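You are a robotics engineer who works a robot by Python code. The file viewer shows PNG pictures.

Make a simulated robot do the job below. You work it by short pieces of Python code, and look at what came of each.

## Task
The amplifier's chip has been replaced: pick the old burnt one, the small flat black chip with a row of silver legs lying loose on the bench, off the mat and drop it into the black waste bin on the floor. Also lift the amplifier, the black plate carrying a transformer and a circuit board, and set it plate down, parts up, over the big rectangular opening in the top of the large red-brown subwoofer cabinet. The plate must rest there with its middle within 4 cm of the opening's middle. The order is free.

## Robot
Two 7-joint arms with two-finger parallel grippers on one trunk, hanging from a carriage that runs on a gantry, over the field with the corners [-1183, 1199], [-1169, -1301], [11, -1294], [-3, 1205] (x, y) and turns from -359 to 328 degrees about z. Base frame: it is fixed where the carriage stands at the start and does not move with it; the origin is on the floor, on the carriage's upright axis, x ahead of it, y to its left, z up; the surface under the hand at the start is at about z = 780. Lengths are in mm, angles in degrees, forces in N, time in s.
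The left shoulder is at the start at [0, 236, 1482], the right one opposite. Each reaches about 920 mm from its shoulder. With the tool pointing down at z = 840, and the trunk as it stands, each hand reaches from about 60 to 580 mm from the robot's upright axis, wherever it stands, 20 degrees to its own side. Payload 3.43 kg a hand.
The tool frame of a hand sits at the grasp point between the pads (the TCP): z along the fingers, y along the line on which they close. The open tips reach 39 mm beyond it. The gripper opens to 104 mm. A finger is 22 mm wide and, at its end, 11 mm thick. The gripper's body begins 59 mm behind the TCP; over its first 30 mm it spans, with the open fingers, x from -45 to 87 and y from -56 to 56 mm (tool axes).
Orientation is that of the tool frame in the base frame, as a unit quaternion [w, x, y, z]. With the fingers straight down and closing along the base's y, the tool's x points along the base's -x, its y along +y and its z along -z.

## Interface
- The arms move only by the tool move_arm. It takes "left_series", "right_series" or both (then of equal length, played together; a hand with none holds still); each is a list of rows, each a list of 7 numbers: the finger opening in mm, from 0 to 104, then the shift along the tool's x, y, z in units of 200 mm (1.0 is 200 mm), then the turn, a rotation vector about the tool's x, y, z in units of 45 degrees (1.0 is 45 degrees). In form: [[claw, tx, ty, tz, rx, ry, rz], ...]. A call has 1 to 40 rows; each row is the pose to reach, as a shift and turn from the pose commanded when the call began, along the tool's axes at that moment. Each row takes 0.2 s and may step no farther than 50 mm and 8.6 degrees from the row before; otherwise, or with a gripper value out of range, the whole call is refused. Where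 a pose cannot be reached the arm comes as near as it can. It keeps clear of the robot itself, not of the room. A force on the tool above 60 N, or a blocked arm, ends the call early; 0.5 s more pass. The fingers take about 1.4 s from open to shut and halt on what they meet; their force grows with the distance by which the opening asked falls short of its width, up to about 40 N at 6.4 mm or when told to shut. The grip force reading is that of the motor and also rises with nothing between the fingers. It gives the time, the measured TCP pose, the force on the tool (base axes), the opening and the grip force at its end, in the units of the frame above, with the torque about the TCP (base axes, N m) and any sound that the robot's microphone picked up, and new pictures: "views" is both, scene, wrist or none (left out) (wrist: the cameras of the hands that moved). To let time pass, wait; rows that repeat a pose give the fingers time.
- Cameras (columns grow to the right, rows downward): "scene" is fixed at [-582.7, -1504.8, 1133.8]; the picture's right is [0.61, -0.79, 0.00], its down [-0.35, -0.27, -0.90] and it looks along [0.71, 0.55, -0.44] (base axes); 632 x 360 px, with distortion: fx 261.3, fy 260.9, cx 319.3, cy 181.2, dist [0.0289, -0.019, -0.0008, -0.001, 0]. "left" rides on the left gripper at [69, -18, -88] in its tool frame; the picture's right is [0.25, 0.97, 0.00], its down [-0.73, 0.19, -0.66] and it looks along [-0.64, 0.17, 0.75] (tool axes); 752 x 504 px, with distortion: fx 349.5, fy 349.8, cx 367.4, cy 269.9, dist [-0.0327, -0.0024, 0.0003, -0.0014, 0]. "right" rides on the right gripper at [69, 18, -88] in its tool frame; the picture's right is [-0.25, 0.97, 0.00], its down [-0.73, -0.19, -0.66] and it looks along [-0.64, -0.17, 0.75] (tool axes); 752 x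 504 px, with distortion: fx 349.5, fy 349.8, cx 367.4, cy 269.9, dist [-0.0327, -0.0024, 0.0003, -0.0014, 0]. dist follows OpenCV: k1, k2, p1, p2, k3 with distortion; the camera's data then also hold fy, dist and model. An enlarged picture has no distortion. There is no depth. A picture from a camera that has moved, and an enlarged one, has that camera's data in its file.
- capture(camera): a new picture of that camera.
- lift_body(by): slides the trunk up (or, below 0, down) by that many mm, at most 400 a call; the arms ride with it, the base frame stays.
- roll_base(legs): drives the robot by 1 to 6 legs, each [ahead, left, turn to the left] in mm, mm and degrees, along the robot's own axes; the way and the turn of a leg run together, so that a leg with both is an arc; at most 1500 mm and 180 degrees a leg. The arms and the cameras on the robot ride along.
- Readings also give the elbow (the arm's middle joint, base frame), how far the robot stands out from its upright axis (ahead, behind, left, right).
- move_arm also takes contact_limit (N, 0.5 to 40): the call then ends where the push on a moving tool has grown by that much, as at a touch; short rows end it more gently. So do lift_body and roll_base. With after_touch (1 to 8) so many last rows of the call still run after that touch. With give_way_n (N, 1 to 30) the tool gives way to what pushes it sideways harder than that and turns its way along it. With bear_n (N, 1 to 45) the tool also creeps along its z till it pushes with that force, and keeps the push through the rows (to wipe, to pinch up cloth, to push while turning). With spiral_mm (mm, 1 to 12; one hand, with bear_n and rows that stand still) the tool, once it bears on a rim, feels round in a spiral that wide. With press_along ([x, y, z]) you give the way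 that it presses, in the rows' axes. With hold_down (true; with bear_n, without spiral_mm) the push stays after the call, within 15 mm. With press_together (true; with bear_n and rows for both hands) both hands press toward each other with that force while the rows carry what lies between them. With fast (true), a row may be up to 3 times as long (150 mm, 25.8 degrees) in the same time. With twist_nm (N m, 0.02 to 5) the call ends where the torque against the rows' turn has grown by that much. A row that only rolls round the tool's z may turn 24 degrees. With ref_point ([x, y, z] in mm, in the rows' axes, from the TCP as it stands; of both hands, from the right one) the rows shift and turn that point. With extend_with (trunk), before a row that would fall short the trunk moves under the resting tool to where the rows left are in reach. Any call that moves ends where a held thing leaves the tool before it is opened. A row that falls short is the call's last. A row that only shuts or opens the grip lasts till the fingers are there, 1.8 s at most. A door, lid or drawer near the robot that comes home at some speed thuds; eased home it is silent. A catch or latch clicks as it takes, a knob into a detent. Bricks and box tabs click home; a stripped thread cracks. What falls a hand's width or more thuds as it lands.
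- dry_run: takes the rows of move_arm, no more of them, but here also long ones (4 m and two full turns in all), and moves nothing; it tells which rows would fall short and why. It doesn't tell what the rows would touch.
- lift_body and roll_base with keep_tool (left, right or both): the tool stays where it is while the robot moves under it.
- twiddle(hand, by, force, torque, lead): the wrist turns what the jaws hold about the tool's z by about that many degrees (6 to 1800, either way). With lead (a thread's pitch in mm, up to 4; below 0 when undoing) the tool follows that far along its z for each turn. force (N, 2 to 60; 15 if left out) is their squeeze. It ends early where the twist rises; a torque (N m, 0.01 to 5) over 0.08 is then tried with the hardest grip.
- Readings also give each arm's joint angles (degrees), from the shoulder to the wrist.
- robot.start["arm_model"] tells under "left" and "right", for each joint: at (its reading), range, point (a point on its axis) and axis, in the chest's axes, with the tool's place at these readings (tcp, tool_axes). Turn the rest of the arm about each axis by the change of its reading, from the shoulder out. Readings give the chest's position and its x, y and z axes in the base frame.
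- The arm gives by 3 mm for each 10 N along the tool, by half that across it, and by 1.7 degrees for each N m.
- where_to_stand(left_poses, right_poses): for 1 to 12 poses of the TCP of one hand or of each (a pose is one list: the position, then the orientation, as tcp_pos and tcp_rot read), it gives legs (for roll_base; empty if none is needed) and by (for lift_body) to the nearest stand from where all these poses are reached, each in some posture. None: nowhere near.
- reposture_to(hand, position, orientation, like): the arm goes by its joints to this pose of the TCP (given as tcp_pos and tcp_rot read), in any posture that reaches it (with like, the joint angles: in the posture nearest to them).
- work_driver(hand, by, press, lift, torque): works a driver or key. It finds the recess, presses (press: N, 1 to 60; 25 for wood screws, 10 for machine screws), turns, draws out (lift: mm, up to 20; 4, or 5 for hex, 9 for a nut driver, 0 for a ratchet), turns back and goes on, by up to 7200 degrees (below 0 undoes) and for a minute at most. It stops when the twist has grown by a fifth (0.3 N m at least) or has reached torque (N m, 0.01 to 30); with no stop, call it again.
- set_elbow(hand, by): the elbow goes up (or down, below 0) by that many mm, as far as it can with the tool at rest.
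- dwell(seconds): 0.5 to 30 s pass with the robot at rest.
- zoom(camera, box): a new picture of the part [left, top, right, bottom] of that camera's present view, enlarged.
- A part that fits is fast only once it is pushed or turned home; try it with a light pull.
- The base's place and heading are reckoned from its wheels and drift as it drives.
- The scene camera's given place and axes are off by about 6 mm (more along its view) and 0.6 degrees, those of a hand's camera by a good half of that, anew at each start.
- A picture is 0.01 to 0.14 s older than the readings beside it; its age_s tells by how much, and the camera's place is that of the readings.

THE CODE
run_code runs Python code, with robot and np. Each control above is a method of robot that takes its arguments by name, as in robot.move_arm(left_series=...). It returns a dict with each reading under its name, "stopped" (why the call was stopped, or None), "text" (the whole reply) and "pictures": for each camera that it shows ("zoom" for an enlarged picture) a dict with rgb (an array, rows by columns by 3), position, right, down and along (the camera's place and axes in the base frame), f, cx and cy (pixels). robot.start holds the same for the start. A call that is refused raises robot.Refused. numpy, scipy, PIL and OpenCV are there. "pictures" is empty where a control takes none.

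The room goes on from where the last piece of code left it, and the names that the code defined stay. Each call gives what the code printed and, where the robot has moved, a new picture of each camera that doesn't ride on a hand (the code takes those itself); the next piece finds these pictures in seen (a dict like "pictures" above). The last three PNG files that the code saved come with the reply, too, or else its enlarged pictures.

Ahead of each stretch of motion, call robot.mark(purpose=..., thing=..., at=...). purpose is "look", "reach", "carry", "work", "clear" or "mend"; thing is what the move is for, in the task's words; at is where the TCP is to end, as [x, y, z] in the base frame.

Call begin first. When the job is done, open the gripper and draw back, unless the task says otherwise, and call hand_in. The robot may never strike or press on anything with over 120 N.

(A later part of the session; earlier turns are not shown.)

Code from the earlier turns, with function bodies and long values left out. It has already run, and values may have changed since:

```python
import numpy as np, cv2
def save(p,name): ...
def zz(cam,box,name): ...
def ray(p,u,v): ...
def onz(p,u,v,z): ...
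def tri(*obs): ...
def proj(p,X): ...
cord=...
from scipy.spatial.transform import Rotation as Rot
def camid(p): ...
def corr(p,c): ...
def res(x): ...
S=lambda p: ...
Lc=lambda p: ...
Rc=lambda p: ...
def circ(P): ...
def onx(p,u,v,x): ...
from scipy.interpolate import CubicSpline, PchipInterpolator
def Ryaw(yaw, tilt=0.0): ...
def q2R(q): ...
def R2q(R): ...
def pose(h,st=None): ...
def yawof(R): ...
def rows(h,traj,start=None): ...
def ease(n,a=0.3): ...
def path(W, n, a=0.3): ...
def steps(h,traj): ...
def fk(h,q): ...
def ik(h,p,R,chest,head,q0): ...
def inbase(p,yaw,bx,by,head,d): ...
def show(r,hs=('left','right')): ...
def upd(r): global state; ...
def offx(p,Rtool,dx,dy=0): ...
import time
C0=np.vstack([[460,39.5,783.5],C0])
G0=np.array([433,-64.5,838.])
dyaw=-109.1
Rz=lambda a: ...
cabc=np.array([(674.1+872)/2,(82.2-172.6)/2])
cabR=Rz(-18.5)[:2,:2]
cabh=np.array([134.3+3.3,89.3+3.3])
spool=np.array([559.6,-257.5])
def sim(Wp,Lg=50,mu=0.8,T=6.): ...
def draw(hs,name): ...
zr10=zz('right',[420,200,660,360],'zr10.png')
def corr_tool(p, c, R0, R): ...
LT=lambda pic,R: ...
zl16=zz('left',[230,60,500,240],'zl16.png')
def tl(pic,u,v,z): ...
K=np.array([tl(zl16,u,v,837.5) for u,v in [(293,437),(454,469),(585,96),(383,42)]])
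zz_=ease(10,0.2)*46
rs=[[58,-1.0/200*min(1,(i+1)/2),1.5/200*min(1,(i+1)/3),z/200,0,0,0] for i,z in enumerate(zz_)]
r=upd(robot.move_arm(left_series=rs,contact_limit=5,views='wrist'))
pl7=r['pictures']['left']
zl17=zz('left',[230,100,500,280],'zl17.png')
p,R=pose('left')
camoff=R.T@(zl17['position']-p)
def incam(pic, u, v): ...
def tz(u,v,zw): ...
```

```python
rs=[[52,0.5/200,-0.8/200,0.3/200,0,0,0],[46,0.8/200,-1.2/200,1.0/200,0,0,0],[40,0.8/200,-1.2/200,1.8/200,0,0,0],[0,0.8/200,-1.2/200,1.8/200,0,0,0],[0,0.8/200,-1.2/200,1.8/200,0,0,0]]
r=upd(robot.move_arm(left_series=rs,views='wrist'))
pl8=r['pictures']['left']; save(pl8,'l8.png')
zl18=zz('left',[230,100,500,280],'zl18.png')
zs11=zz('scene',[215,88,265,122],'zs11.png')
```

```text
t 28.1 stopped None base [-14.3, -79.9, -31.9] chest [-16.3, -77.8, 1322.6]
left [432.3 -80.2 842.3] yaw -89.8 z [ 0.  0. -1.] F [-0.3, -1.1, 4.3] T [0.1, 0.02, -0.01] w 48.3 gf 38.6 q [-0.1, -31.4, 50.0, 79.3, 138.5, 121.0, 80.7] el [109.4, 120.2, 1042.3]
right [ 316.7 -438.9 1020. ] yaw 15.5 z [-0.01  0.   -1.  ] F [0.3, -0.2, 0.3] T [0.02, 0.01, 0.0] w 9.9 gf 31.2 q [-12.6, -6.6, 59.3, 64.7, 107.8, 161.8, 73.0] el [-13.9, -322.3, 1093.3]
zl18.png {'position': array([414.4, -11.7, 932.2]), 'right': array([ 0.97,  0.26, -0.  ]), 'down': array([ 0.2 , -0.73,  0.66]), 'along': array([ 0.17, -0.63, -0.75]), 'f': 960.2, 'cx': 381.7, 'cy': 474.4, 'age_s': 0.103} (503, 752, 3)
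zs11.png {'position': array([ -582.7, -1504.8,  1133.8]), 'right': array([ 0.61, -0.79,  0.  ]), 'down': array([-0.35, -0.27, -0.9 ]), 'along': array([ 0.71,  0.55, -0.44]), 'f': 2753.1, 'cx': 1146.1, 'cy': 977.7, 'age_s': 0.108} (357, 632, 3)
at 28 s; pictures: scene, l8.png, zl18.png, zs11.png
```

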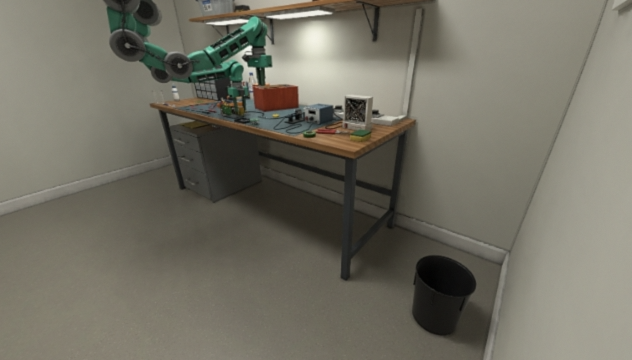

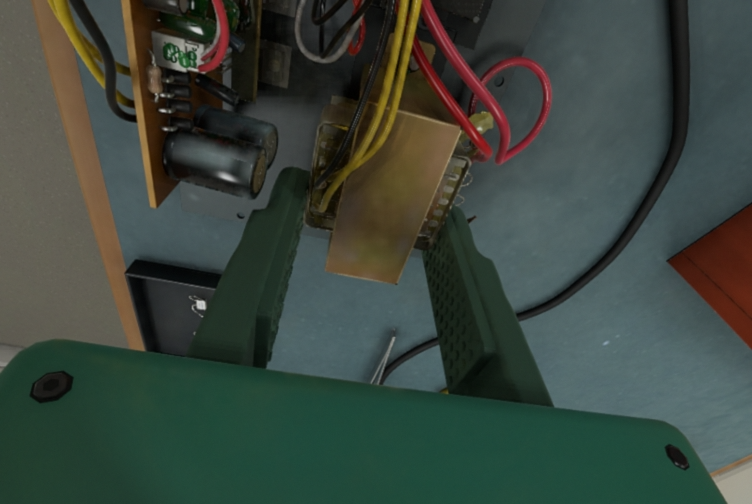

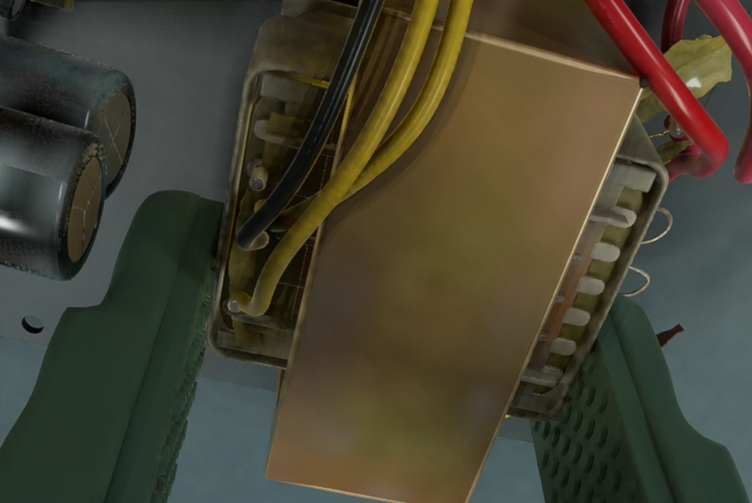

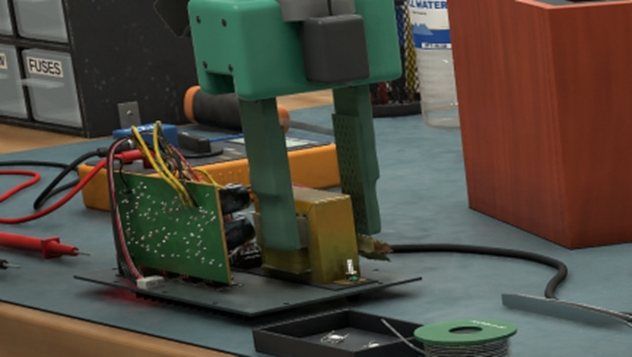

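```python
robot.mark(purpose='carry',thing='amplifier',at=[699,-43,985])
rs=[[0,0,0,-z/200,0,0,0] for z in (1.5,4,8,13,17.5,20)]
r=upd(robot.move_arm(left_series=rs,views='wrist'))
pl9=r['pictures']['left']; save(pl9,'l9.png')
zl19=zz('left',[230,100,500,280],'zl19.png')
zs12=zz('scene',[215,88,265,122],'zs12.png')
```

```text
t 29.8 stopped None base [-14.3, -79.9, -31.9] chest [-16.9, -77.7, 1322.6]
left [430.8 -79.2 860.4] yaw -89.7 z [ 0. -0. -1.] F [-1.4, 0.7, -7.0] T [-0.33, -0.15, 0.0] w 48.3 gf 38.7 q [-0.2, -32.4, 51.9, 80.5, 136.5, 124.3, 79.0] el [110.2, 120.8, 1045.4]
right [ 314.7 -436.9 1018.4] yaw 15.5 z [-0.01  0.   -1.  ] F [0.6, -0.3, 0.1] T [0.01, 0.02, -0.02] w 9.9 gf 31.4 q [-12.6, -6.6, 59.3, 64.6, 107.8, 161.9, 72.9] el [-13.9, -322.3, 1093.3]
zl19.png {'position': array([413.3, -11.1, 947.7]), 'right': array([0.97, 0.26, 0.  ]), 'down': array([ 0.19, -0.73,  0.66]), 'along': array([ 0.17, -0.63, -0.76]), 'f': 960.2, 'cx': 381.7, 'cy': 474.4, 'age_s': 0.133} (503, 752, 3)
zs12.png {'position': array([ -582.7, -1504.8,  1133.8]), 'right': array([ 0.61, -0.79,  0.  ]), 'down': array([-0.35, -0.27, -0.9 ]), 'along': array([ 0.71,  0.55, -0.44]), 'f': 2753.1, 'cx': 1146.1, 'cy': 977.7, 'age_s': 0.105} (357, 632, 3)
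at 30 s; pictures: scene, l9.png, zl19.png, zs12.png
```

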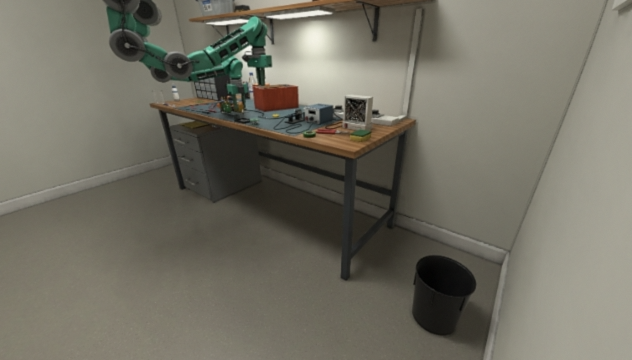

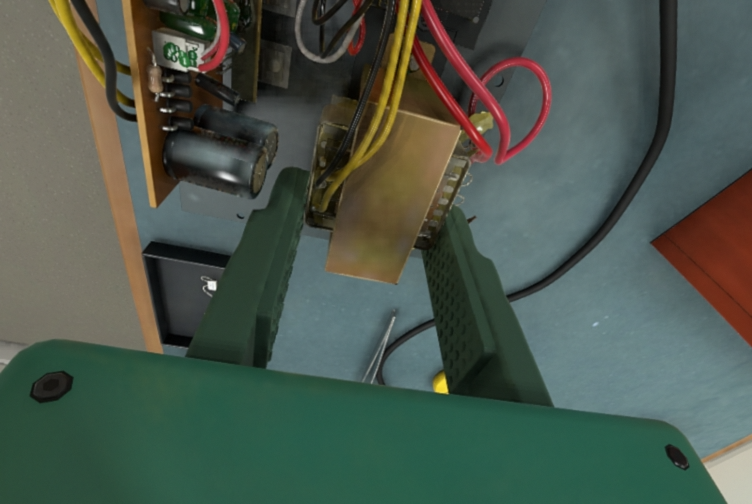

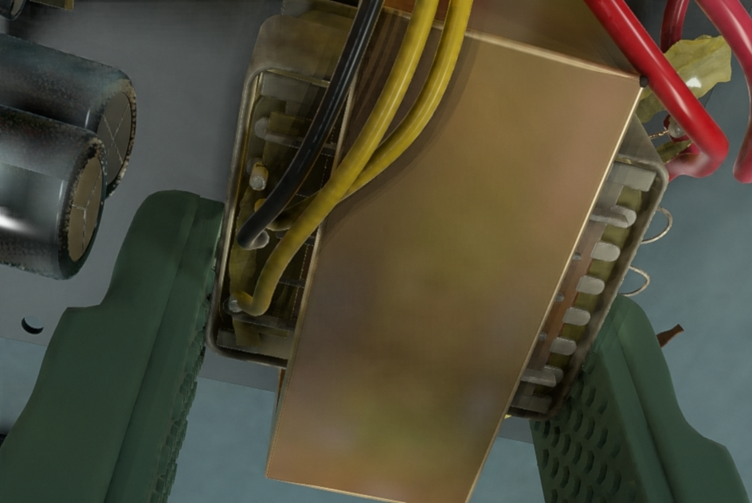

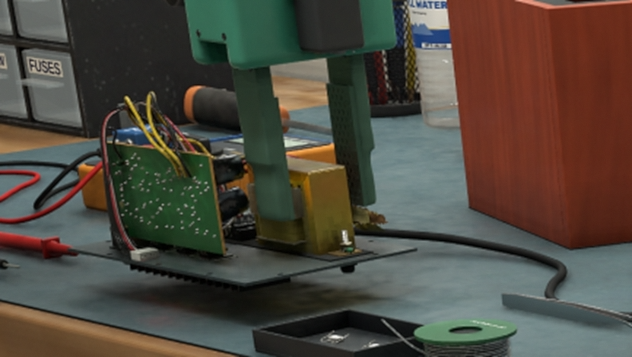

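```python
p,R=pose('left')
GT=np.array([432.3,-80.2,842.3]); PCn=np.array([411.3,-28.7,788.]); Y0=-89.8
def Wof(g,psi): 
    t=np.array(g,float)+Rz(psi)@(GT-G0); return [0,*t,Y0+psi,0]
W=[[0,*p,Y0,0],Wof([434,-66,893],-6),Wof([453,-82,970],-50),Wof([522,-95,1008],-100)]
tr=path(W,19,a=0.25); print(steps('left',tr))
def plate_pts(t,Rt):
    psi=yawof(Rt)-Y0; g=np.array([[a,b,-9] for a in np.linspace(-62,62,9) for b in np.linspace(-88,88,13)])
    return t+(Rz(psi)@(PCn-GT+g).T).T
def cabdist(P):
    q=np.abs((P[:,:2]-cabc)@cabR)-[134.3,89.3]; d=np.c_[q,P[:,2]-929]; return np.linalg.norm(np.maximum(d,0),axis=1).min()
print([round(cabdist(plate_pts(t,Rt))) for g,t,Rt in tr])
rs=rows('left',tr,(p,Ryaw(Y0))); dr=robot.dry_run(left_series=rs)['text']; print(dr)
if 'every row' in dr and min(cabdist(plate_pts(t,Rt)) for g,t,Rt in tr)>14:
    r=upd(robot.move_arm(left_series=rs,views='wrist'))
    pl10=r['pictures']['left']; save(pl10,'l10.png')
    zr14=zz('right',[420,180,750,400],'zr14.png')
    zs13=zz('scene',[215,65,305,130],'zs13.png')
```

```text
[19.9  7.3]
[146, 146, 145, 142, 136, 120, 101, 84, 67, 53, 38, 23, 12, 13, 15, 18, 19, 20, 20]
every row is in reach
at 30 s; pictures: scene
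```

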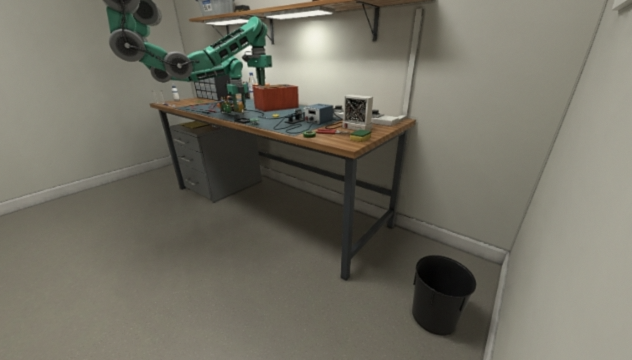

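```python
W=[[0,*p,Y0,0],Wof([434,-66,895],-6),Wof([450,-82,984],-50),Wof([520,-95,1010],-100)]
tr=path(W,19,a=0.25); print(steps('left',tr))
cl=[round(cabdist(plate_pts(t,Rt))) for g,t,Rt in tr]; print(cl)
rs=rows('left',tr,(p,Ryaw(Y0))); dr=robot.dry_run(left_series=rs)['text']; print(dr)
if 'every row' in dr and min(cl)>16:
    r=upd(robot.move_arm(left_series=rs,views='wrist'))
    pl10=r['pictures']['left']; save(pl10,'l10.png')
    zr14=zz('right',[420,180,750,400],'zr14.png')
    zs13=zz('scene',[215,65,305,130],'zs13.png')
```

```text
[20.2  7.4]
[146, 146, 145, 142, 137, 122, 103, 86, 70, 56, 42, 28, 20, 20, 20, 21, 22, 22, 22]
every row is in reach
t 34.1 stopped None base [-14.3, -79.9, -31.9] chest [-17.3, -78.3, 1320.1]
left [ 504.9  -91.2 1015.5] yaw -189.8 z [-0.    0.01 -1.  ] F [0.3, -0.5, -8.0] T [-0.09, 0.27, 0.05] w 48.3 gf 39.1 q [3.4, -26.9, 88.1, 49.9, 122.4, 144.6, -38.8] el [185.1, 83.1, 1129.3]
right [ 314.8 -436.9 1018.3] yaw 15.5 z [-0.01  0.   -1.  ] F [-0.4, -0.4, 0.7] T [0.0, 0.03, 0.02] w 9.9 gf 31.2 q [-12.5, -6.8, 60.5, 63.9, 107.2, 162.6, 72.3] el [-15.8, -322.0, 1092.5]
zr14.png {'position': array([ 244.1, -437.5, 1106.7]), 'right': array([-0.01,  1.  ,  0.  ]), 'down': array([0.76, 0.01, 0.65]), 'along': array([ 0.65,  0.01, -0.76]), 'f': 742.0, 'cx': -112.0, 'cy': 206.3, 'age_s': 0.129} (503, 752, 3)
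zs13.png {'position': array([ -582.7, -1504.8,  1133.8]), 'right': array([ 0.61, -0.79,  0.  ]), 'down': array([-0.35, -0.27, -0.9 ]), 'along': array([ 0.71,  0.55, -0.44]), 'f': 1441.9, 'cx': 640.8, 'cy': 638.3, 'age_s': 0.106} (357, 632, 3)
at 34 s; pictures: scene, l10.png, zr14.png, zs13.png
```

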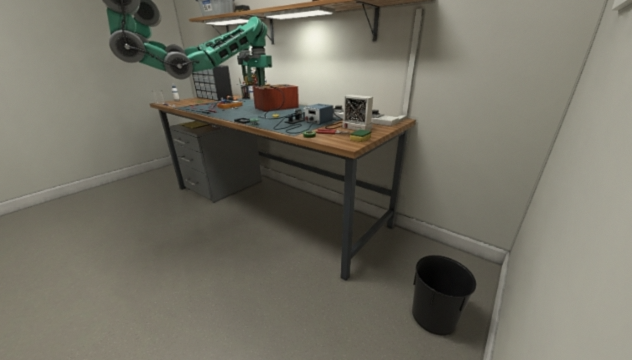

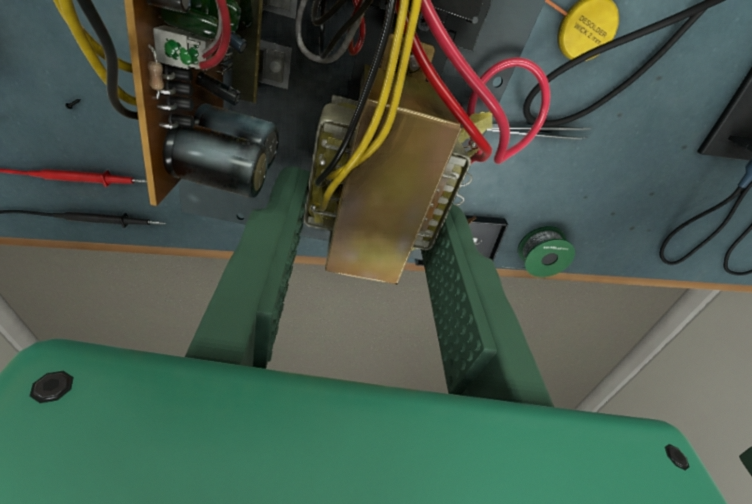

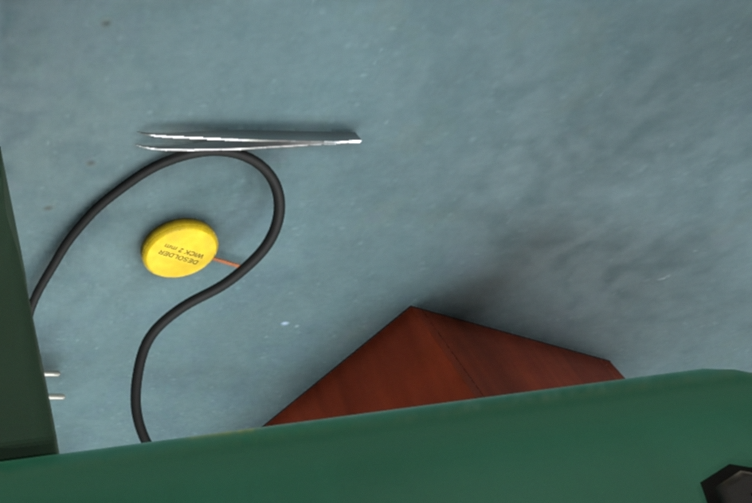

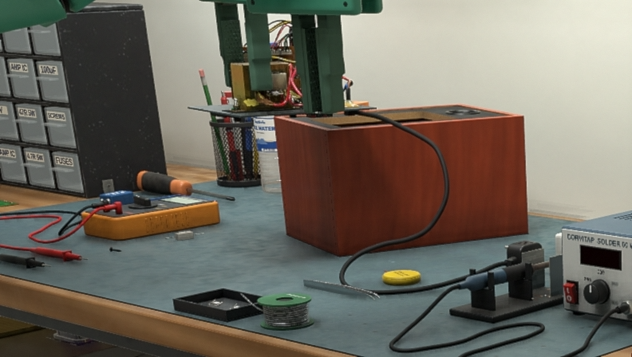

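```python
zs14=zz('scene',[245,80,305,126],'zs14.png')
zl20=zz('left',[480,0,752,180],'zl20.png')
def trace(p,name):
    return None
Rr=Ryaw(15.5); Br=offx(zr14,Rr,-6.5,-1.0); Bs=S(zs13)
cr=np.array([(33,308),(48,270),(75,232),(110,195),(150,170),(190,155),(225,152),(255,162),(274,183),(279,210),(270,240),(248,266),(215,290),(180,308),(153,330),(140,365),(137,400),(141,430),(146,441)],float)
cs=np.array([(510,262),(480,270),(450,281),(415,289),(380,293),(355,290),(343,279),(346,264),(362,251),(390,243),(415,236),(435,220),(445,198),(446,175),(438,152),(420,135),(395,123),(372,115),(350,112)],float)
def dens(c,n=400):
    s=np.r_[0,np.cumsum(np.linalg.norm(np.diff(c,axis=0),axis=1))]; return CubicSpline(s,c)(np.linspace(0,s[-1],n))
Ds=dens(cs)
for u,v in cr:
    o,d=ray(Br,u,v); zs=np.linspace(782,980,200); P=o+d*((zs-o[2])/d[2])[:,None]
    e=np.array([np.linalg.norm(Ds-proj(Bs,X),axis=1).min() for X in P]); idx=[i for i in range(200) if (i==0 or e[i]<=e[i-1]) and (i==199 or e[i]<=e[i+1]) and e[i]<4]
    print((u,v),[ (P[i].round(0).tolist(),round(e[i],1)) for i in idx][:4])
print('spool',onz(Br,180,250,788),onz(offx(zr10,Rr,-6.5,-1),255,281,788))
```

```text
zs14.png {'position': array([ -582.7, -1504.8,  1133.8]), 'right': array([ 0.61, -0.79,  0.  ]), 'down': array([-0.35, -0.27, -0.9 ]), 'along': array([ 0.71,  0.55, -0.44]), 'f': 2038.6, 'cx': 659.7, 'cy': 786.9, 'age_s': 0.106} (357, 632, 3)
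zl20.png {'position': array([ 577. ,  -85. , 1102.6]), 'right': array([ 0.09, -1.  , -0.  ]), 'down': array([-0.75, -0.07,  0.66]), 'along': array([-0.66, -0.05, -0.75]), 'f': 851.7, 'cx': -276.6, 'cy': 721.7, 'age_s': 0.134} (503, 752, 3)
(np.float64(33.0), np.float64(308.0)) [([603.0, -340.0, 796.0], np.float64(0.5)), ([522.0, -362.0, 868.0], np.float64(0.4))]
(np.float64(48.0), np.float64(270.0)) [([574.0, -334.0, 791.0], np.float64(0.3)), ([508.0, -355.0, 856.0], np.float64(0.6))]
(np.float64(75.0), np.float64(232.0)) [([546.0, -322.0, 787.0], np.float64(0.5)), ([490.0, -344.0, 848.0], np.float64(0.2))]
(np.float64(110.0), np.float64(195.0)) [([520.0, -306.0, 784.0], np.float64(0.4)), ([470.0, -330.0, 844.0], np.float64(0.3))]
(np.float64(150.0), np.float64(170.0)) [([503.0, -287.0, 782.0], np.float64(0.5)), ([460.0, -312.0, 838.0], np.float64(0.2))]
(np.float64(190.0), np.float64(155.0)) [([493.0, -267.0, 782.0], np.float64(0.5)), ([460.0, -290.0, 826.0], np.float64(0.5))]
(np.float64(225.0), np.float64(152.0)) [([486.0, -252.0, 788.0], np.float64(0.4)), ([470.0, -264.0, 809.0], np.float64(0.1))]
(np.float64(255.0), np.float64(162.0)) [([490.0, -236.0, 791.0], np.float64(2.3)), ([489.0, -237.0, 793.0], np.float64(2.3))]
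(np.float64(274.0), np.float64(183.0)) [([511.0, -215.0, 783.0], np.float64(1.0)), ([509.0, -216.0, 785.0], np.float64(0.7)), ([507.0, -218.0, 788.0], np.float64(0.6)), ([505.0, -220.0, 790.0], np.float64(0.8))]
(np.float64(279.0), np.float64(210.0)) [([514.0, -219.0, 803.0], np.float64(0.5))]
(np.float64(270.0), np.float64(240.0)) [([527.0, -223.0, 813.0], np.float64(0.2))]
(np.float64(248.0), np.float64(266.0)) [([541.0, -233.0, 819.0], np.float64(0.4))]
(np.float64(215.0), np.float64(290.0)) [([555.0, -249.0, 824.0], np.float64(0.2))]
(np.float64(180.0), np.float64(308.0)) [([565.0, -267.0, 829.0], np.float64(0.4))]
(np.float64(153.0), np.float64(330.0)) [([575.0, -282.0, 837.0], np.float64(0.4))]
(np.float64(140.0), np.float64(365.0)) [([590.0, -289.0, 850.0], np.float64(0.6)), ([418.0, -364.0, 980.0], np.float64(2.8))]
(np.float64(137.0), np.float64(400.0)) [([602.0, -292.0, 865.0], np.float64(0.5)), ([434.0, -361.0, 980.0], np.float64(0.2))]
(np.float64(141.0), np.float64(430.0)) [([606.0, -293.0, 881.0], np.float64(0.3)), ([459.0, -352.0, 974.0], np.float64(0.2))]
(np.float64(146.0), np.float64(441.0)) [([609.0, -291.0, 885.0], np.float64(0.4)), ([471.0, -347.0, 971.0], np.float64(0.5))]
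spool [ 559.03 -256.52  788.  ] [ 560.09 -256.13  788.  ]
at 34 s; pictures: zs14.png, zl20.png
```

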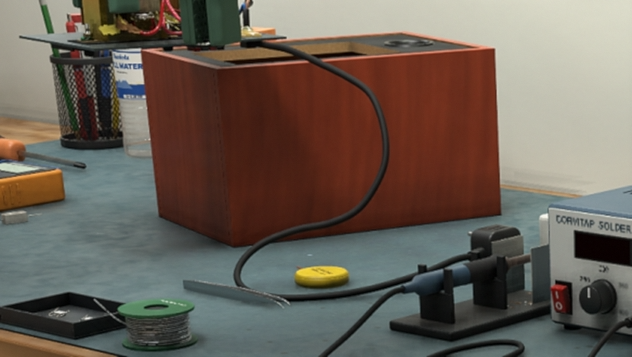

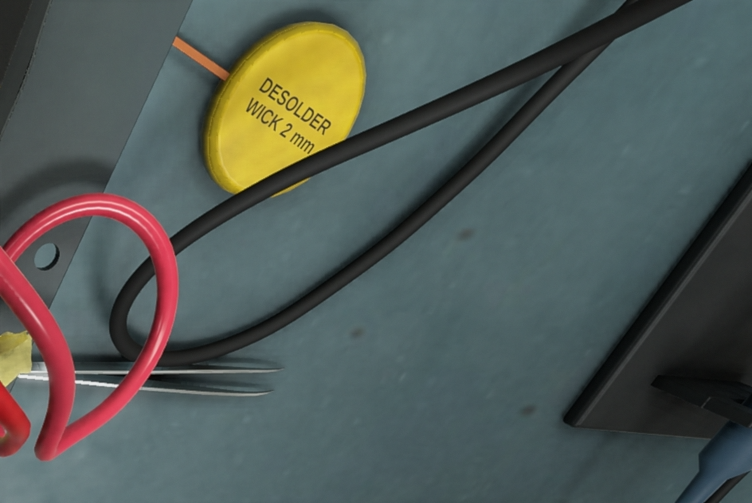

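```python
OBS=np.array([[603,-340,796],[574,-334,791],[546,-322,787],[520,-306,784],[503,-287,782],[493,-267,783],[488,-250,786],[492,-233,791],[503,-221,795],[514,-219,803],[527,-223,813],[541,-233,819],[555,-249,824],[565,-267,829],[575,-282,837],[590,-289,850],[602,-292,865],[606,-293,881],[609,-291,885.]])
C1=C0.copy(); C1[-6:]=[onz(Lc(p_),u,v,z) for (p_,u,v),z in zip(cord[-6:],(784,786,791,797,799,799))]
s_=np.r_[0,np.cumsum(np.linalg.norm(np.diff(C1,axis=0),axis=1))]; NN=30; XR=CubicSpline(s_,C1)(np.linspace(0,s_[-1],NN+1)); E0=np.diff(XR,axis=0); LL=np.linalg.norm(E0,axis=1).mean()
def cr_(a,b): return a[:,[1,2,0]]*b[:,[2,0,1]]-a[:,[2,0,1]]*b[:,[1,2,0]]
def rod(Wp,Lg,mu,T,st=None,tw=1.0):
    Wp=np.array(Wp,float); d=np.maximum(np.linalg.norm(np.diff(Wp[:,:3],axis=0),axis=1),np.abs(np.diff(Wp[:,3]))*3); s=np.r_[0,np.cumsum(d)]; f=PchipInterpolator(s/s[-1],Wp)
    dt=4e-4; n=int((T+0.6)/dt); u=np.clip(np.arange(n)*dt/T,0,1); Q=f(u*u*(3-2*u)); RQ=Rot.from_euler('z',Q[:,3:4],degrees=True).as_matrix(); P0=Q[:,:3]+RQ@(XR[0]-G0)
    X,Rm=(XR.copy(),np.tile(np.eye(3),(NN,1,1))) if st is None else (st[0].copy(),st[1].copy())
    V=np.zeros_like(X); Wv=np.zeros((NN,3)); m=LL; J=m*LL*LL*1.0; ks=3e8/LL; kb=Lg**3*9810/LL; hist=[]; mind=1e9; K=np.zeros((NN,3,3))
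    for k in range(n):
        X[0]=P0[k]; Rm[0]=RQ[k]; X[-1]=XR[-1]; Rm[-1]=np.eye(3)
        d3=(Rm@E0[:,:,None])[:,:,0]; fs=ks*(X[1:]-X[:-1]-d3); F=np.zeros_like(X); F[:-1]+=fs; F[1:]-=fs; Tq=cr_(d3,fs)
        D=Rm[1:]@Rm[:-1].transpose(0,2,1); th=0.5*(D[:,[2,0,1],[1,2,0]]-D[:,[1,2,0],[2,0,1]]); th=th*(1+(th*th).sum(1)[:,None]/6)
        if tw!=1: t=d3[1:]/LL; th=th+(tw-1)*(th*t).sum(1)[:,None]*t
        Tq[:-1]+=kb*th; Tq[1:]-=kb*th
        V+=F/m*dt; V[:,2]-=9810*dt; V*=1-15*dt; Wv+=Tq/J*dt; Wv*=1-30*dt; Wv[0]=0; Wv[-1]=0
        Xn=X+V*dt; dv=np.maximum(0,783.3-Xn[:,2])/dt
        if Xn[:8,2].min()<932.3:
            q=(Xn[:,:2]-cabc)@cabR; pe=cabh-np.abs(q); pz=932.3-Xn[:,2]
            for i in np.where((pe.min(1)>0)&(pz>0))[0]:
                j=np.argmin(pe[i])
                if pz[i]<pe[i,j]: dv[i]=pz[i]/dt*0.3
                else: V[i,:2]+=cabR[:,j]*np.sign(q[i,j])*pe[i,j]/dt*0.3
        V[:,2]+=dv; sp=np.sqrt((V[:,:2]**2).sum(1))+1e-9; V[:,:2]*=np.maximum(0,1-mu*dv/sp)[:,None]; V[0]=0; V[-1]=0; X+=V*dt
        w=Wv*dt; K[:,2,1]=w[:,0];K[:,1,2]=-w[:,0];K[:,0,2]=w[:,1];K[:,2,0]=-w[:,1];K[:,1,0]=w[:,2];K[:,0,1]=-w[:,2]; Rm=Rm+K@Rm+0.5*K@K@Rm
        if k%100==0:
            Y=np.vstack([X,(X[1:]+X[:-1])/2]); dd=np.c_[np.linalg.norm(Y[:,:2]-spool,axis=1)-23,Y[:,2]-789]; mind=min(mind,(np.linalg.norm(np.maximum(dd,0),axis=1)+np.minimum(dd.max(1),0)).min()-3.3)
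            if k%1000==0: hist.append(X.copy())
    hist.append(X.copy()); return hist,mind,(X,Rm)
P1=[[*G0,0],[434,-66,895,-6],[450,-82,984,-50],[520,-95,1010,-100]]
P2=[[520,-95,1010,-100],[622,-78,1005,-108],[708,-51,998,-109.1],[711,-49,980,-109.1]]
def fiterr(X):
    s=np.arange(len(X)); Y=CubicSpline(s,X)(np.linspace(0,s[-1],600)); return np.mean([np.linalg.norm(Y-o,axis=1).min() for o in OBS])
hs=[]; ST={}; t0=time.time()
for Lg,mu in ((70,0.8),(95,0.8),(125,0.8)):
    h,md,st=rod(P1,Lg,mu,3.); ST[Lg,mu]=st; print(Lg,mu,'fit',round(fiterr(st[0]),1),'min',round(md,1),round(time.time()-t0)); hs.append(h+[OBS])
for k,st in ST.items():
    h,md,st2=rod(P2,*k,3.,st); hs.append(h); print(k,'min',round(md,1),st2[0][10:22].round(0).tolist())
draw(hs,'sim.png')
```

```text
70 0.8 fit 39.8 min 34.9 3
95 0.8 fit 39.4 min 35.0 5
125 0.8 fit 33.4 min 30.6 8
(70, 0.8) min 13.7 [[686.0, -192.0, 818.0], [671.0, -197.0, 806.0], [654.0, -201.0, 796.0], [636.0, -202.0, 789.0], [617.0, -202.0, 786.0], [597.0, -203.0, 784.0], [578.0, -205.0, 783.0], [559.0, -211.0, 783.0], [541.0, -220.0, 783.0], [527.0, -233.0, 783.0], [517.0, -250.0, 783.0], [513.0, -269.0, 783.0]]
(95, 0.8) min 15.1 [[680.0, -207.0, 833.0], [665.0, -211.0, 820.0], [649.0, -214.0, 810.0], [631.0, -213.0, 802.0], [612.0, -210.0, 796.0], [593.0, -208.0, 791.0], [574.0, -209.0, 788.0], [555.0, -213.0, 785.0], [537.0, -222.0, 784.0], [523.0, -235.0, 783.0], [513.0, -252.0, 783.0], [510.0, -271.0, 783.0]]
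(125, 0.8) min 16.8 [[671.0, -215.0, 851.0], [655.0, -218.0, 839.0], [639.0, -220.0, 828.0], [621.0, -217.0, 820.0], [604.0, -212.0, 812.0], [586.0, -208.0, 806.0], [567.0, -207.0, 800.0], [548.0, -210.0, 795.0], [531.0, -219.0, 790.0], [518.0, -232.0, 786.0], [510.0, -250.0, 784.0], [508.0, -269.0, 783.0]]
at 34 s; pictures: sim.png
```

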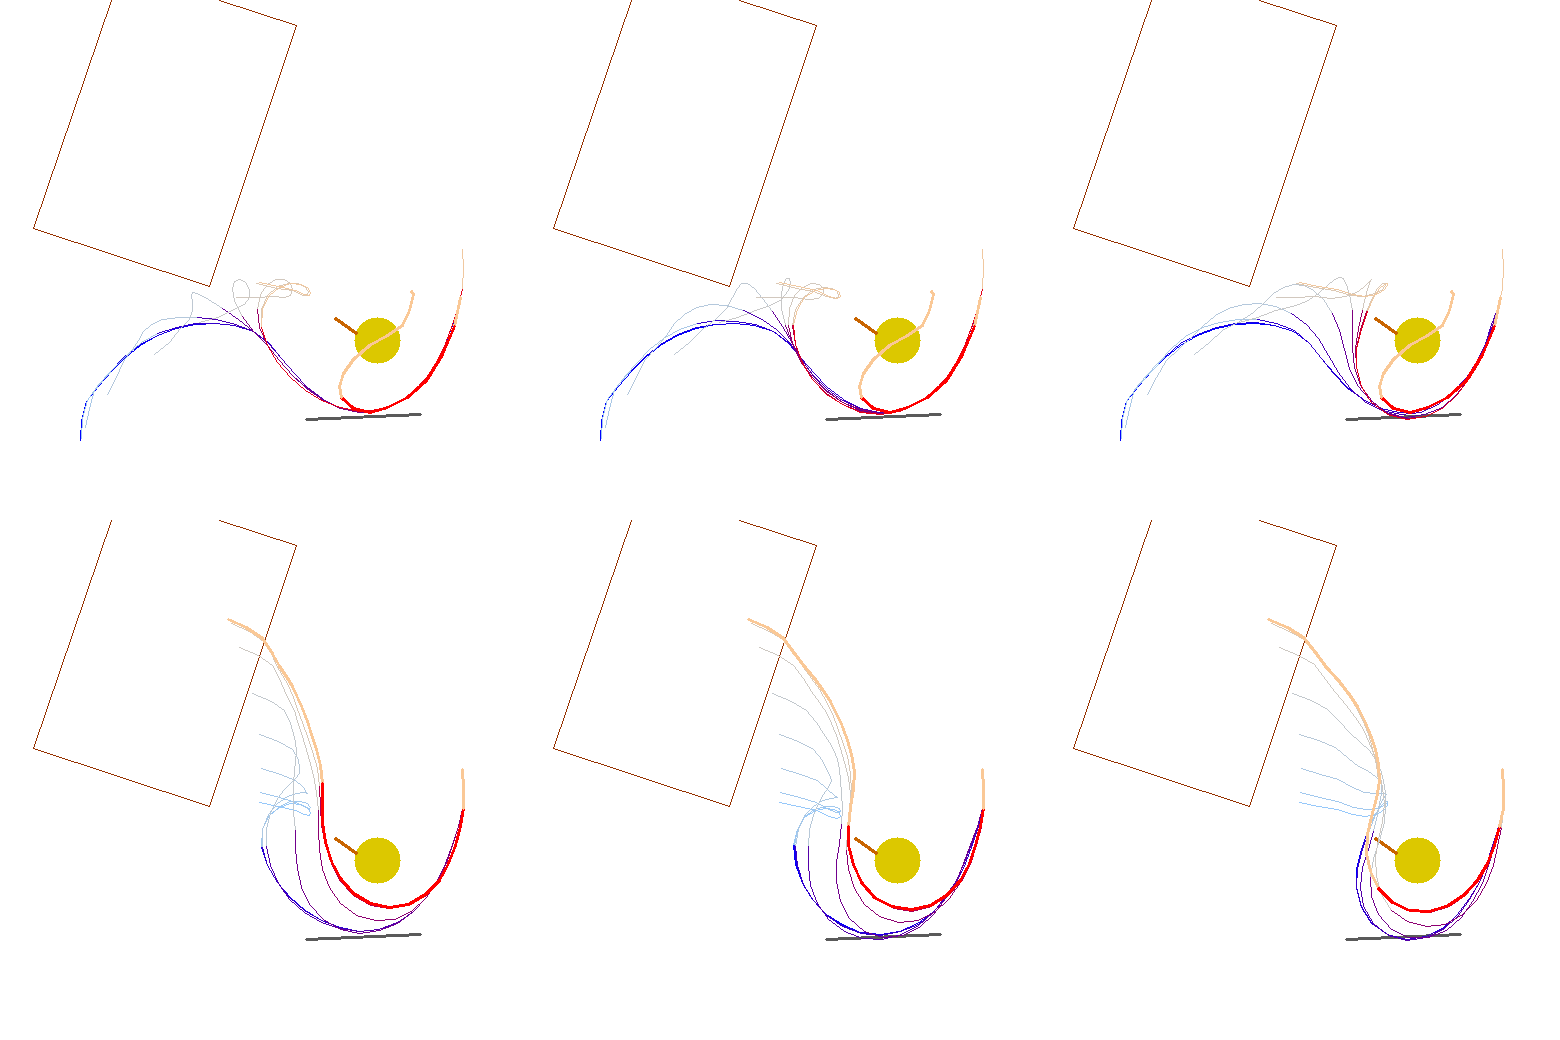

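```python
hs=[]; ST={}; t0=time.time()
for Lg,mu,tw in ((160,0.8,1.),(210,1.0,1.),(170,1.0,0.3)):
    h,md,st=rod(P1,Lg,mu,3.,tw=tw); ST[Lg,mu,tw]=st; print(Lg,mu,'fit',round(fiterr(st[0]),1),'min',round(md,1),round(time.time()-t0)); hs.append(h+[OBS])
for k,st in ST.items():
    h,md,st2=rod(P2,k[0],k[1],3.,st,tw=k[2]); hs.append(h); print(k,'min',round(md,1),st2[0][10:24].round(0).tolist())
draw(hs,'sim.png')
```

```text
160 0.8 fit 24.0 min -2.7 4
210 1.0 fit 59.3 min 35.0 7
170 1.0 fit 28.3 min -4.8 11
(160, 0.8, 1.0) min -2.7 [[666.0, -220.0, 865.0], [650.0, -223.0, 854.0], [633.0, -224.0, 844.0], [616.0, -220.0, 835.0], [599.0, -213.0, 827.0], [581.0, -208.0, 820.0], [563.0, -206.0, 813.0], [545.0, -209.0, 805.0], [529.0, -217.0, 798.0], [516.0, -230.0, 792.0], [509.0, -247.0, 787.0], [509.0, -267.0, 784.0], [515.0, -285.0, 783.0], [526.0, -301.0, 783.0]]
(210, 1.0, 1.0) min 22.6 [[664.0, -223.0, 874.0], [647.0, -226.0, 864.0], [630.0, -226.0, 854.0], [614.0, -221.0, 845.0], [597.0, -215.0, 837.0], [580.0, -208.0, 829.0], [563.0, -206.0, 821.0], [545.0, -208.0, 812.0], [529.0, -215.0, 804.0], [517.0, -227.0, 796.0], [510.0, -245.0, 790.0], [510.0, -264.0, 786.0], [516.0, -282.0, 784.0], [527.0, -298.0, 783.0]]
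(170, 1.0, 0.3) min 4.8 [[672.0, -225.0, 863.0], [657.0, -230.0, 851.0], [639.0, -227.0, 840.0], [619.0, -226.0, 829.0], [600.0, -214.0, 821.0], [580.0, -210.0, 813.0], [561.0, -205.0, 806.0], [544.0, -208.0, 799.0], [526.0, -215.0, 793.0], [514.0, -229.0, 788.0], [507.0, -247.0, 785.0], [507.0, -267.0, 783.0], [514.0, -285.0, 783.0], [526.0, -301.0, 784.0]]
at 34 s; pictures: sim.png
```

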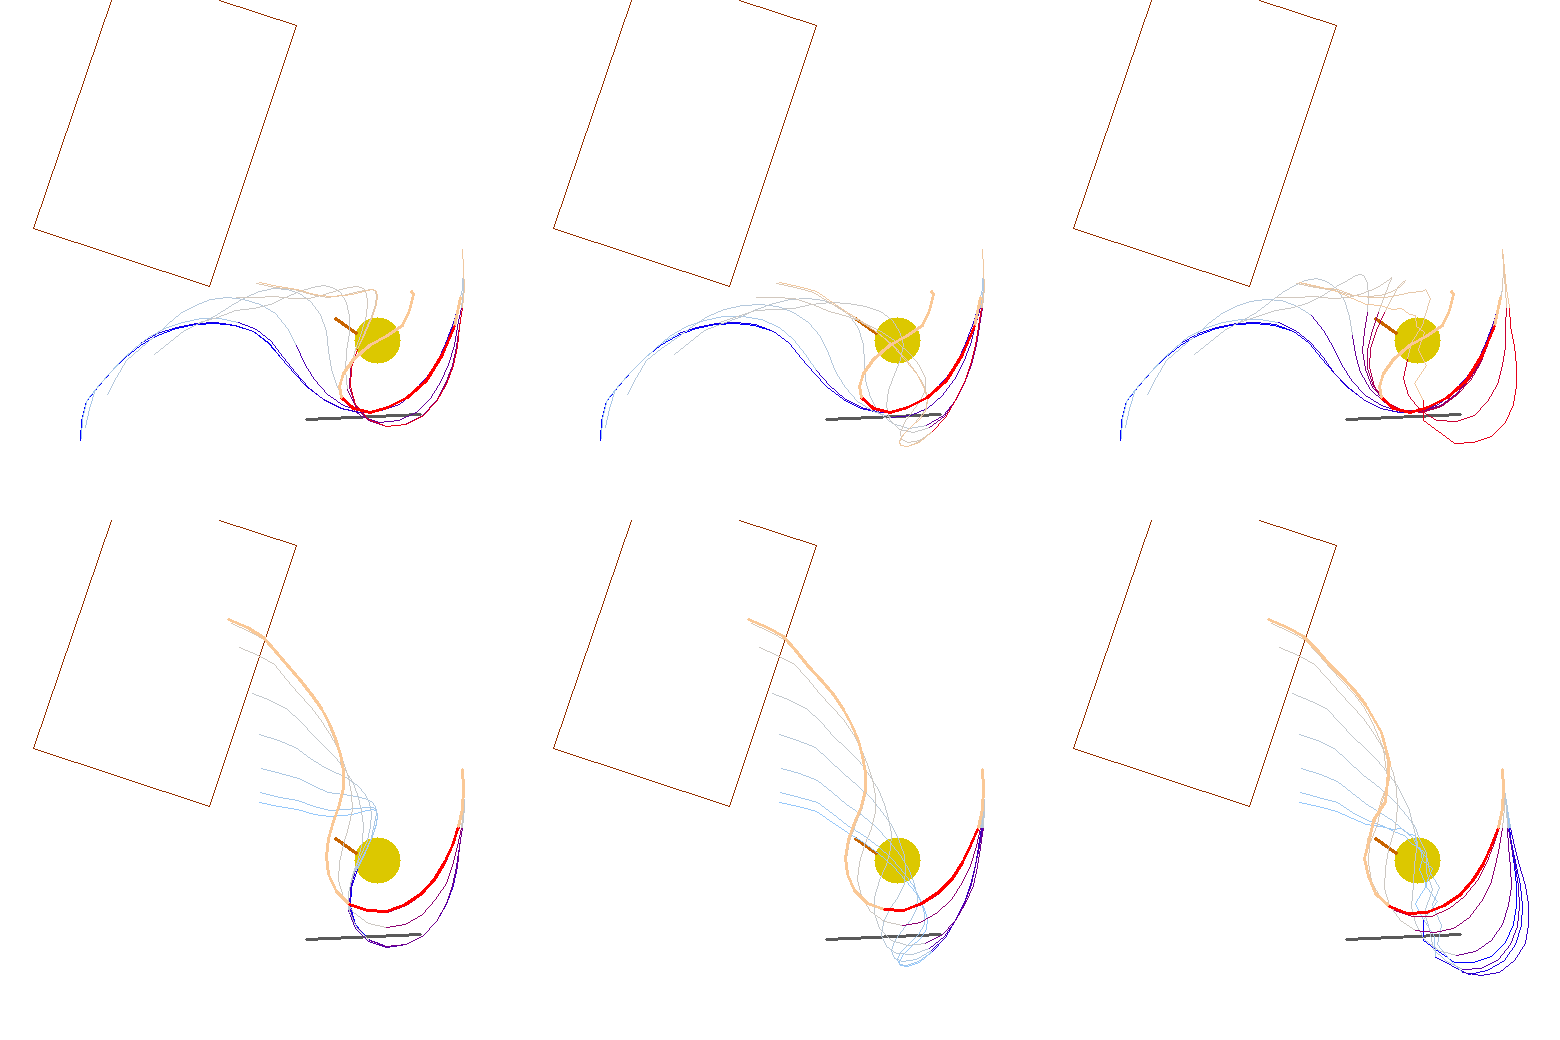

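```python
p,R=pose('left')
OCn=np.array([752,-40,928.]); T1=OCn+[0,0,2]+Rz(dyaw)@(GT-PCn); print(T1)
W=[[0,*p,-189.8,0],[0,605,-70,1012,-197,0],[0,T1[0],T1[1],1004,Y0+dyaw,0]]
tr=path(W,13,a=0.35); print(steps('left',tr))
cl=[round(cabdist(plate_pts(t,Rt))) for g,t,Rt in tr]; print(cl)
rs=rows('left',tr,(p,Ryaw(-189.8))); dr=robot.dry_run(left_series=rs)['text']; print(dr)
if 'every row' in dr and min(cl)>=10:
    r=upd(robot.move_arm(left_series=rs,views='wrist'))
    pl11=r['pictures']['left']; save(pl11,'l11.png')
    zr15=zz('right',[420,180,750,400],'zr15.png')
    zs15=zz('scene',[245,68,315,124],'zs15.png')
```

```text
[696.46 -42.99 984.3 ]
[23.1  1.7]
[23, 23, 23, 22, 21, 20, 19, 18, 16, 14, 13, 12, 12]
every row is in reach
t 37.8 stopped None base [-14.3, -79.9, -31.9] chest [-17.5, -78.4, 1320.1]
left [ 696.8  -42.4 1003.8] yaw -199.1 z [ 0.  0. -1.] F [-0.1, 0.7, -7.2] T [-0.03, 0.38, 0.0] w 48.3 gf 39.2 q [16.1, 25.3, 54.0, 22.2, 134.9, 126.8, -48.4] el [337.8, 58.0, 1182.4]
right [ 314.5 -437.  1018.3] yaw 15.5 z [-0.01  0.   -1.  ] F [0.3, 0.5, -1.1] T [0.01, 0.01, 0.01] w 9.9 gf 30.9 q [-12.6, -6.8, 60.5, 63.9, 107.2, 162.6, 72.3] el [-15.8, -322.0, 1092.5]
zr15.png {'position': array([ 243.8, -437.7, 1106.6]), 'right': array([-0.01,  1.  ,  0.  ]), 'down': array([0.76, 0.01, 0.65]), 'along': array([ 0.65,  0.01, -0.76]), 'f': 742.0, 'cx': -112.0, 'cy': 206.3, 'age_s': 0.128} (503, 752, 3)
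zs15.png {'position': array([ -582.7, -1504.8,  1133.8]), 'right': array([ 0.61, -0.79,  0.  ]), 'down': array([-0.35, -0.27, -0.9 ]), 'along': array([ 0.71,  0.55, -0.44]), 'f': 1679.0, 'cx': 567.0, 'cy': 724.0, 'age_s': 0.104} (357, 632, 3)
at 38 s; pictures: scene, l11.png, zr15.png, zs15.png
```

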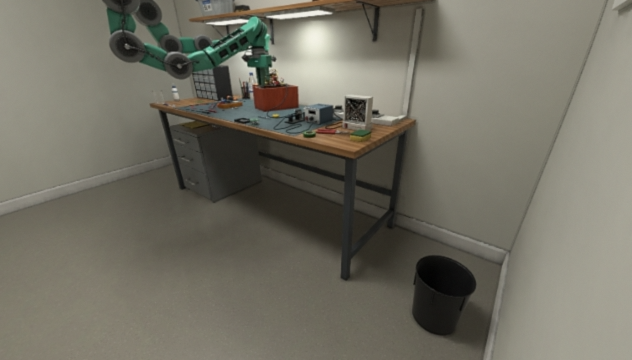

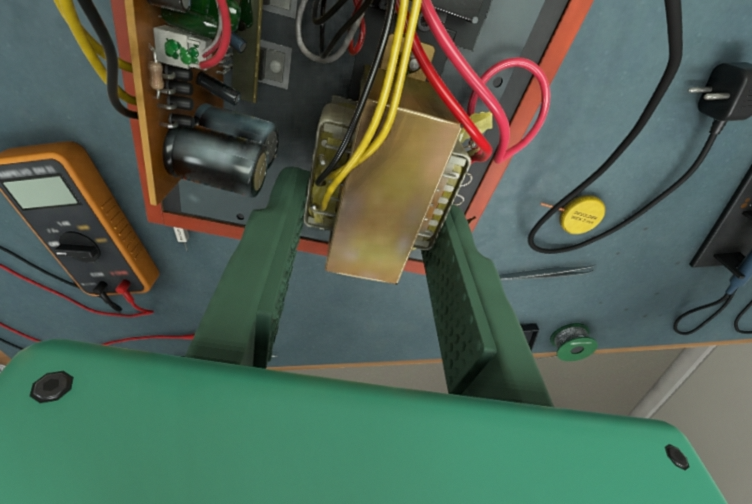

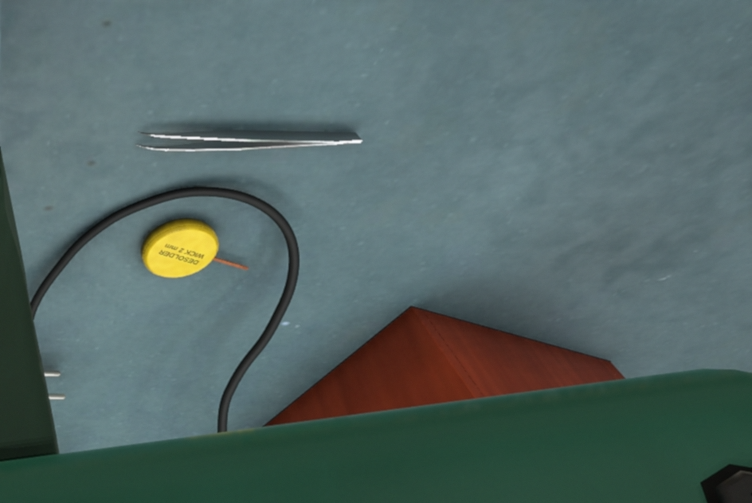

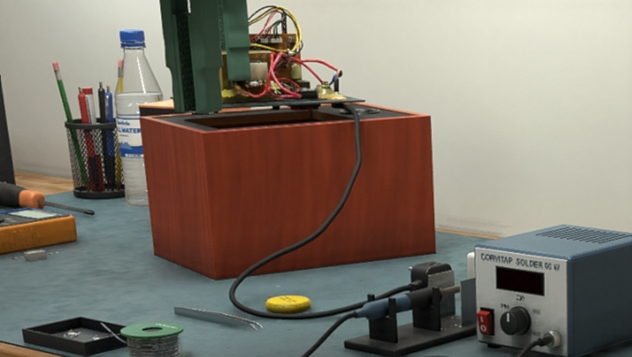

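```python
zl21=zz('left',[100,110,310,250],'zl21.png')
zl22=zz('left',[390,0,620,280],'zl22.png')
zs16=zz('scene',[262,74,302,96],'zs16.png')
```

```text
zl21.png {'position': array([ 768.8,  -48.8, 1090.9]), 'right': array([-0.08, -1.  , -0.  ]), 'down': array([-0.75,  0.06,  0.66]), 'along': array([-0.65,  0.05, -0.75]), 'f': 1210.9, 'cx': 951.0, 'cy': 570.8, 'age_s': 0.132} (503, 752, 3)
zl22.png {'position': array([ 768.8,  -48.8, 1090.9]), 'right': array([-0.08, -1.  , -0.  ]), 'down': array([-0.75,  0.06,  0.66]), 'along': array([-0.65,  0.05, -0.75]), 'f': 600.2, 'cx': 128.5, 'cy': 485.8, 'age_s': 0.132} (503, 752, 3)
zs16.png {'position': array([ -582.7, -1504.8,  1133.8]), 'right': array([ 0.61, -0.79,  0.  ]), 'down': array([-0.35, -0.27, -0.9 ]), 'along': array([ 0.71,  0.55, -0.44]), 'f': 4011.7, 'cx': 884.7, 'cy': 1650.1, 'age_s': 0.104} (357, 632, 3)
at 38 s; pictures: zl21.png, zl22.png, zs16.png
```

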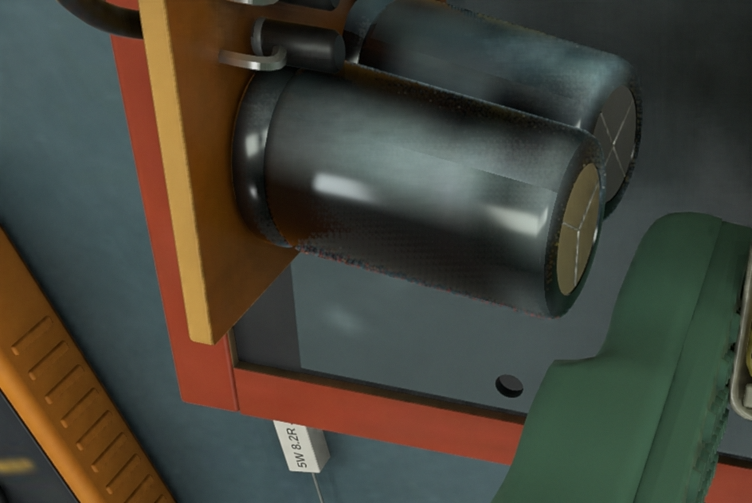

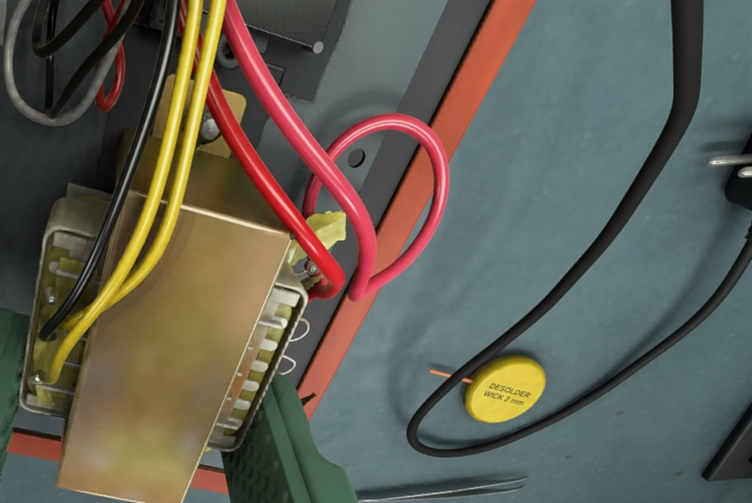

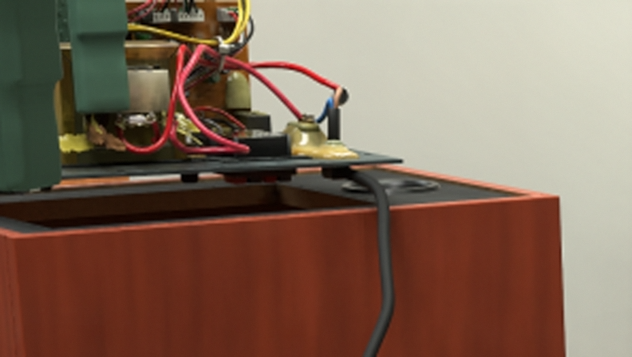

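```python
p,R=pose('left')
a=LT(zl21,R); b=LT(zl22,R); zp=p[2]-54.3
cn=onz(a,181,401,929); e1=onz(a,111,38,929); n1=onz(a,516,464,929); s1=onz(b,535,2,929); s2=onz(b,308,422,929)
print('corner',cn,'side+',e1,'near',n1,'side-',s1,s2)
ang=lambda u:np.degrees(np.arctan2(u[1],u[0]))
print('dirs',ang(e1-cn),ang(s1-s2),ang(cn-n1)-90)
pc=onz(a,301,370,zp); pe=onz(a,290,265,zp); pn=onz(a,522,412,zp); q1=onz(b,447,2,zp); q2=onz(b,352,205,zp)
print('plate',pc,pe,pn,q1,q2,'dirs',ang(q1-q2),ang(pc-pn)-90)
th=np.radians(ang(s1-s2)); ul=np.array([np.cos(th),np.sin(th),0]); ut=np.array([np.sin(th),-np.cos(th),0])
print('cab width',(s1-cn)@ut,(s2-cn)@ut,'plate across',(pc-cn)@ut,(q1-cn)@ut,(q2-cn)@ut,'plate near edge',(pc-cn)@ul,(pn-cn)@ul)
th0=np.radians(-18.5); ul0=np.array([np.cos(th0),np.sin(th0),0]); ut0=np.array([np.sin(th0),-np.cos(th0),0]); c0=np.array([674.1,82.2,0])
print('opening in cabinet',[((np.array(o+[0])-c0)@ul0,(np.array(o+[0])-c0)@ut0) for o in ([658.9,-66.1],[693.9,38.2],[812.1,-116.8])])
```

```text
corner [674.21  82.78 929.  ] side+ [728.48  64.37 929.  ] near [658.03  33.24 929.  ] side- [ 757.79 -133.51  929.  ] [652.4  -98.17 929.  ]
dirs -18.745646382887337 -18.538516941190515 -18.094752931485402
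plate [689.84  47.39 949.5 ] [705.08  42.09 949.5 ] [680.84  19.3  949.5 ] [ 760.64 -106.65  949.5 ] [726.03 -94.93 949.5 ] dirs -18.70369906589278 -17.77315174129801
cab width 178.49632390695325 178.49632390695325 plate across 28.58896606372569 152.12690919755545 152.02157391115605 plate near edge 26.0699376083924 26.463911452060554
opening in cabinet [(np.float64(32.6417609857409), np.float64(145.4594288444368)), (np.float64(32.73821325490676), np.float64(35.443608632251966)), (np.float64(194.01229104306884), np.float64(144.92836480213094))]
at 38 s; pictures: none, as the robot has not moved
```

```python
rs=[[0,0,0,z/200,0,0,0] for z in (3,7,10.5,13,15,16.5,18,19.5,21,22.5,24)]
r=upd(robot.move_arm(left_series=rs,contact_limit=7,views='wrist'))
pl12=r['pictures']['left']; save(pl12,'l12.png')
zs17=zz('scene',[250,72,302,101],'zs17.png')
```

```text
t 40.2 stopped stopped in row 10 (left hand): the force on the tool changed by as much as was asked; the commanded pose now lies on the row's line, as far along as the tool got base [-14.3, -79.9, -31.9] chest [-17.1, -78.3, 1320.1]
left [696.8 -42.4 987.5] yaw -198.6 z [ 0.01 -0.   -1.  ] F [-1.7, 0.6, -6.1] T [-0.18, 0.2, 0.01] w 48.3 gf 38.7 q [16.2, 24.4, 52.4, 23.7, 136.7, 124.3, -46.4] el [333.5, 61.2, 1170.2]
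right [ 314.9 -437.  1018.5] yaw 15.5 z [-0.01  0.   -1.  ] F [0.8, 0.0, -0.1] T [0.0, 0.04, 0.05] w 9.9 gf 31.0 q [-12.6, -6.8, 60.5, 63.9, 107.2, 162.6, 72.3] el [-15.8, -322.0, 1092.5]
zs17.png {'position': array([ -582.7, -1504.8,  1133.8]), 'right': array([ 0.61, -0.79,  0.  ]), 'down': array([-0.35, -0.27, -0.9 ]), 'along': array([ 0.71,  0.55, -0.44]), 'f': 3192.6, 'cx': 841.2, 'cy': 1330.8, 'age_s': 0.124} (357, 632, 3)
at 40 s; pictures: scene, l12.png, zs17.png
```

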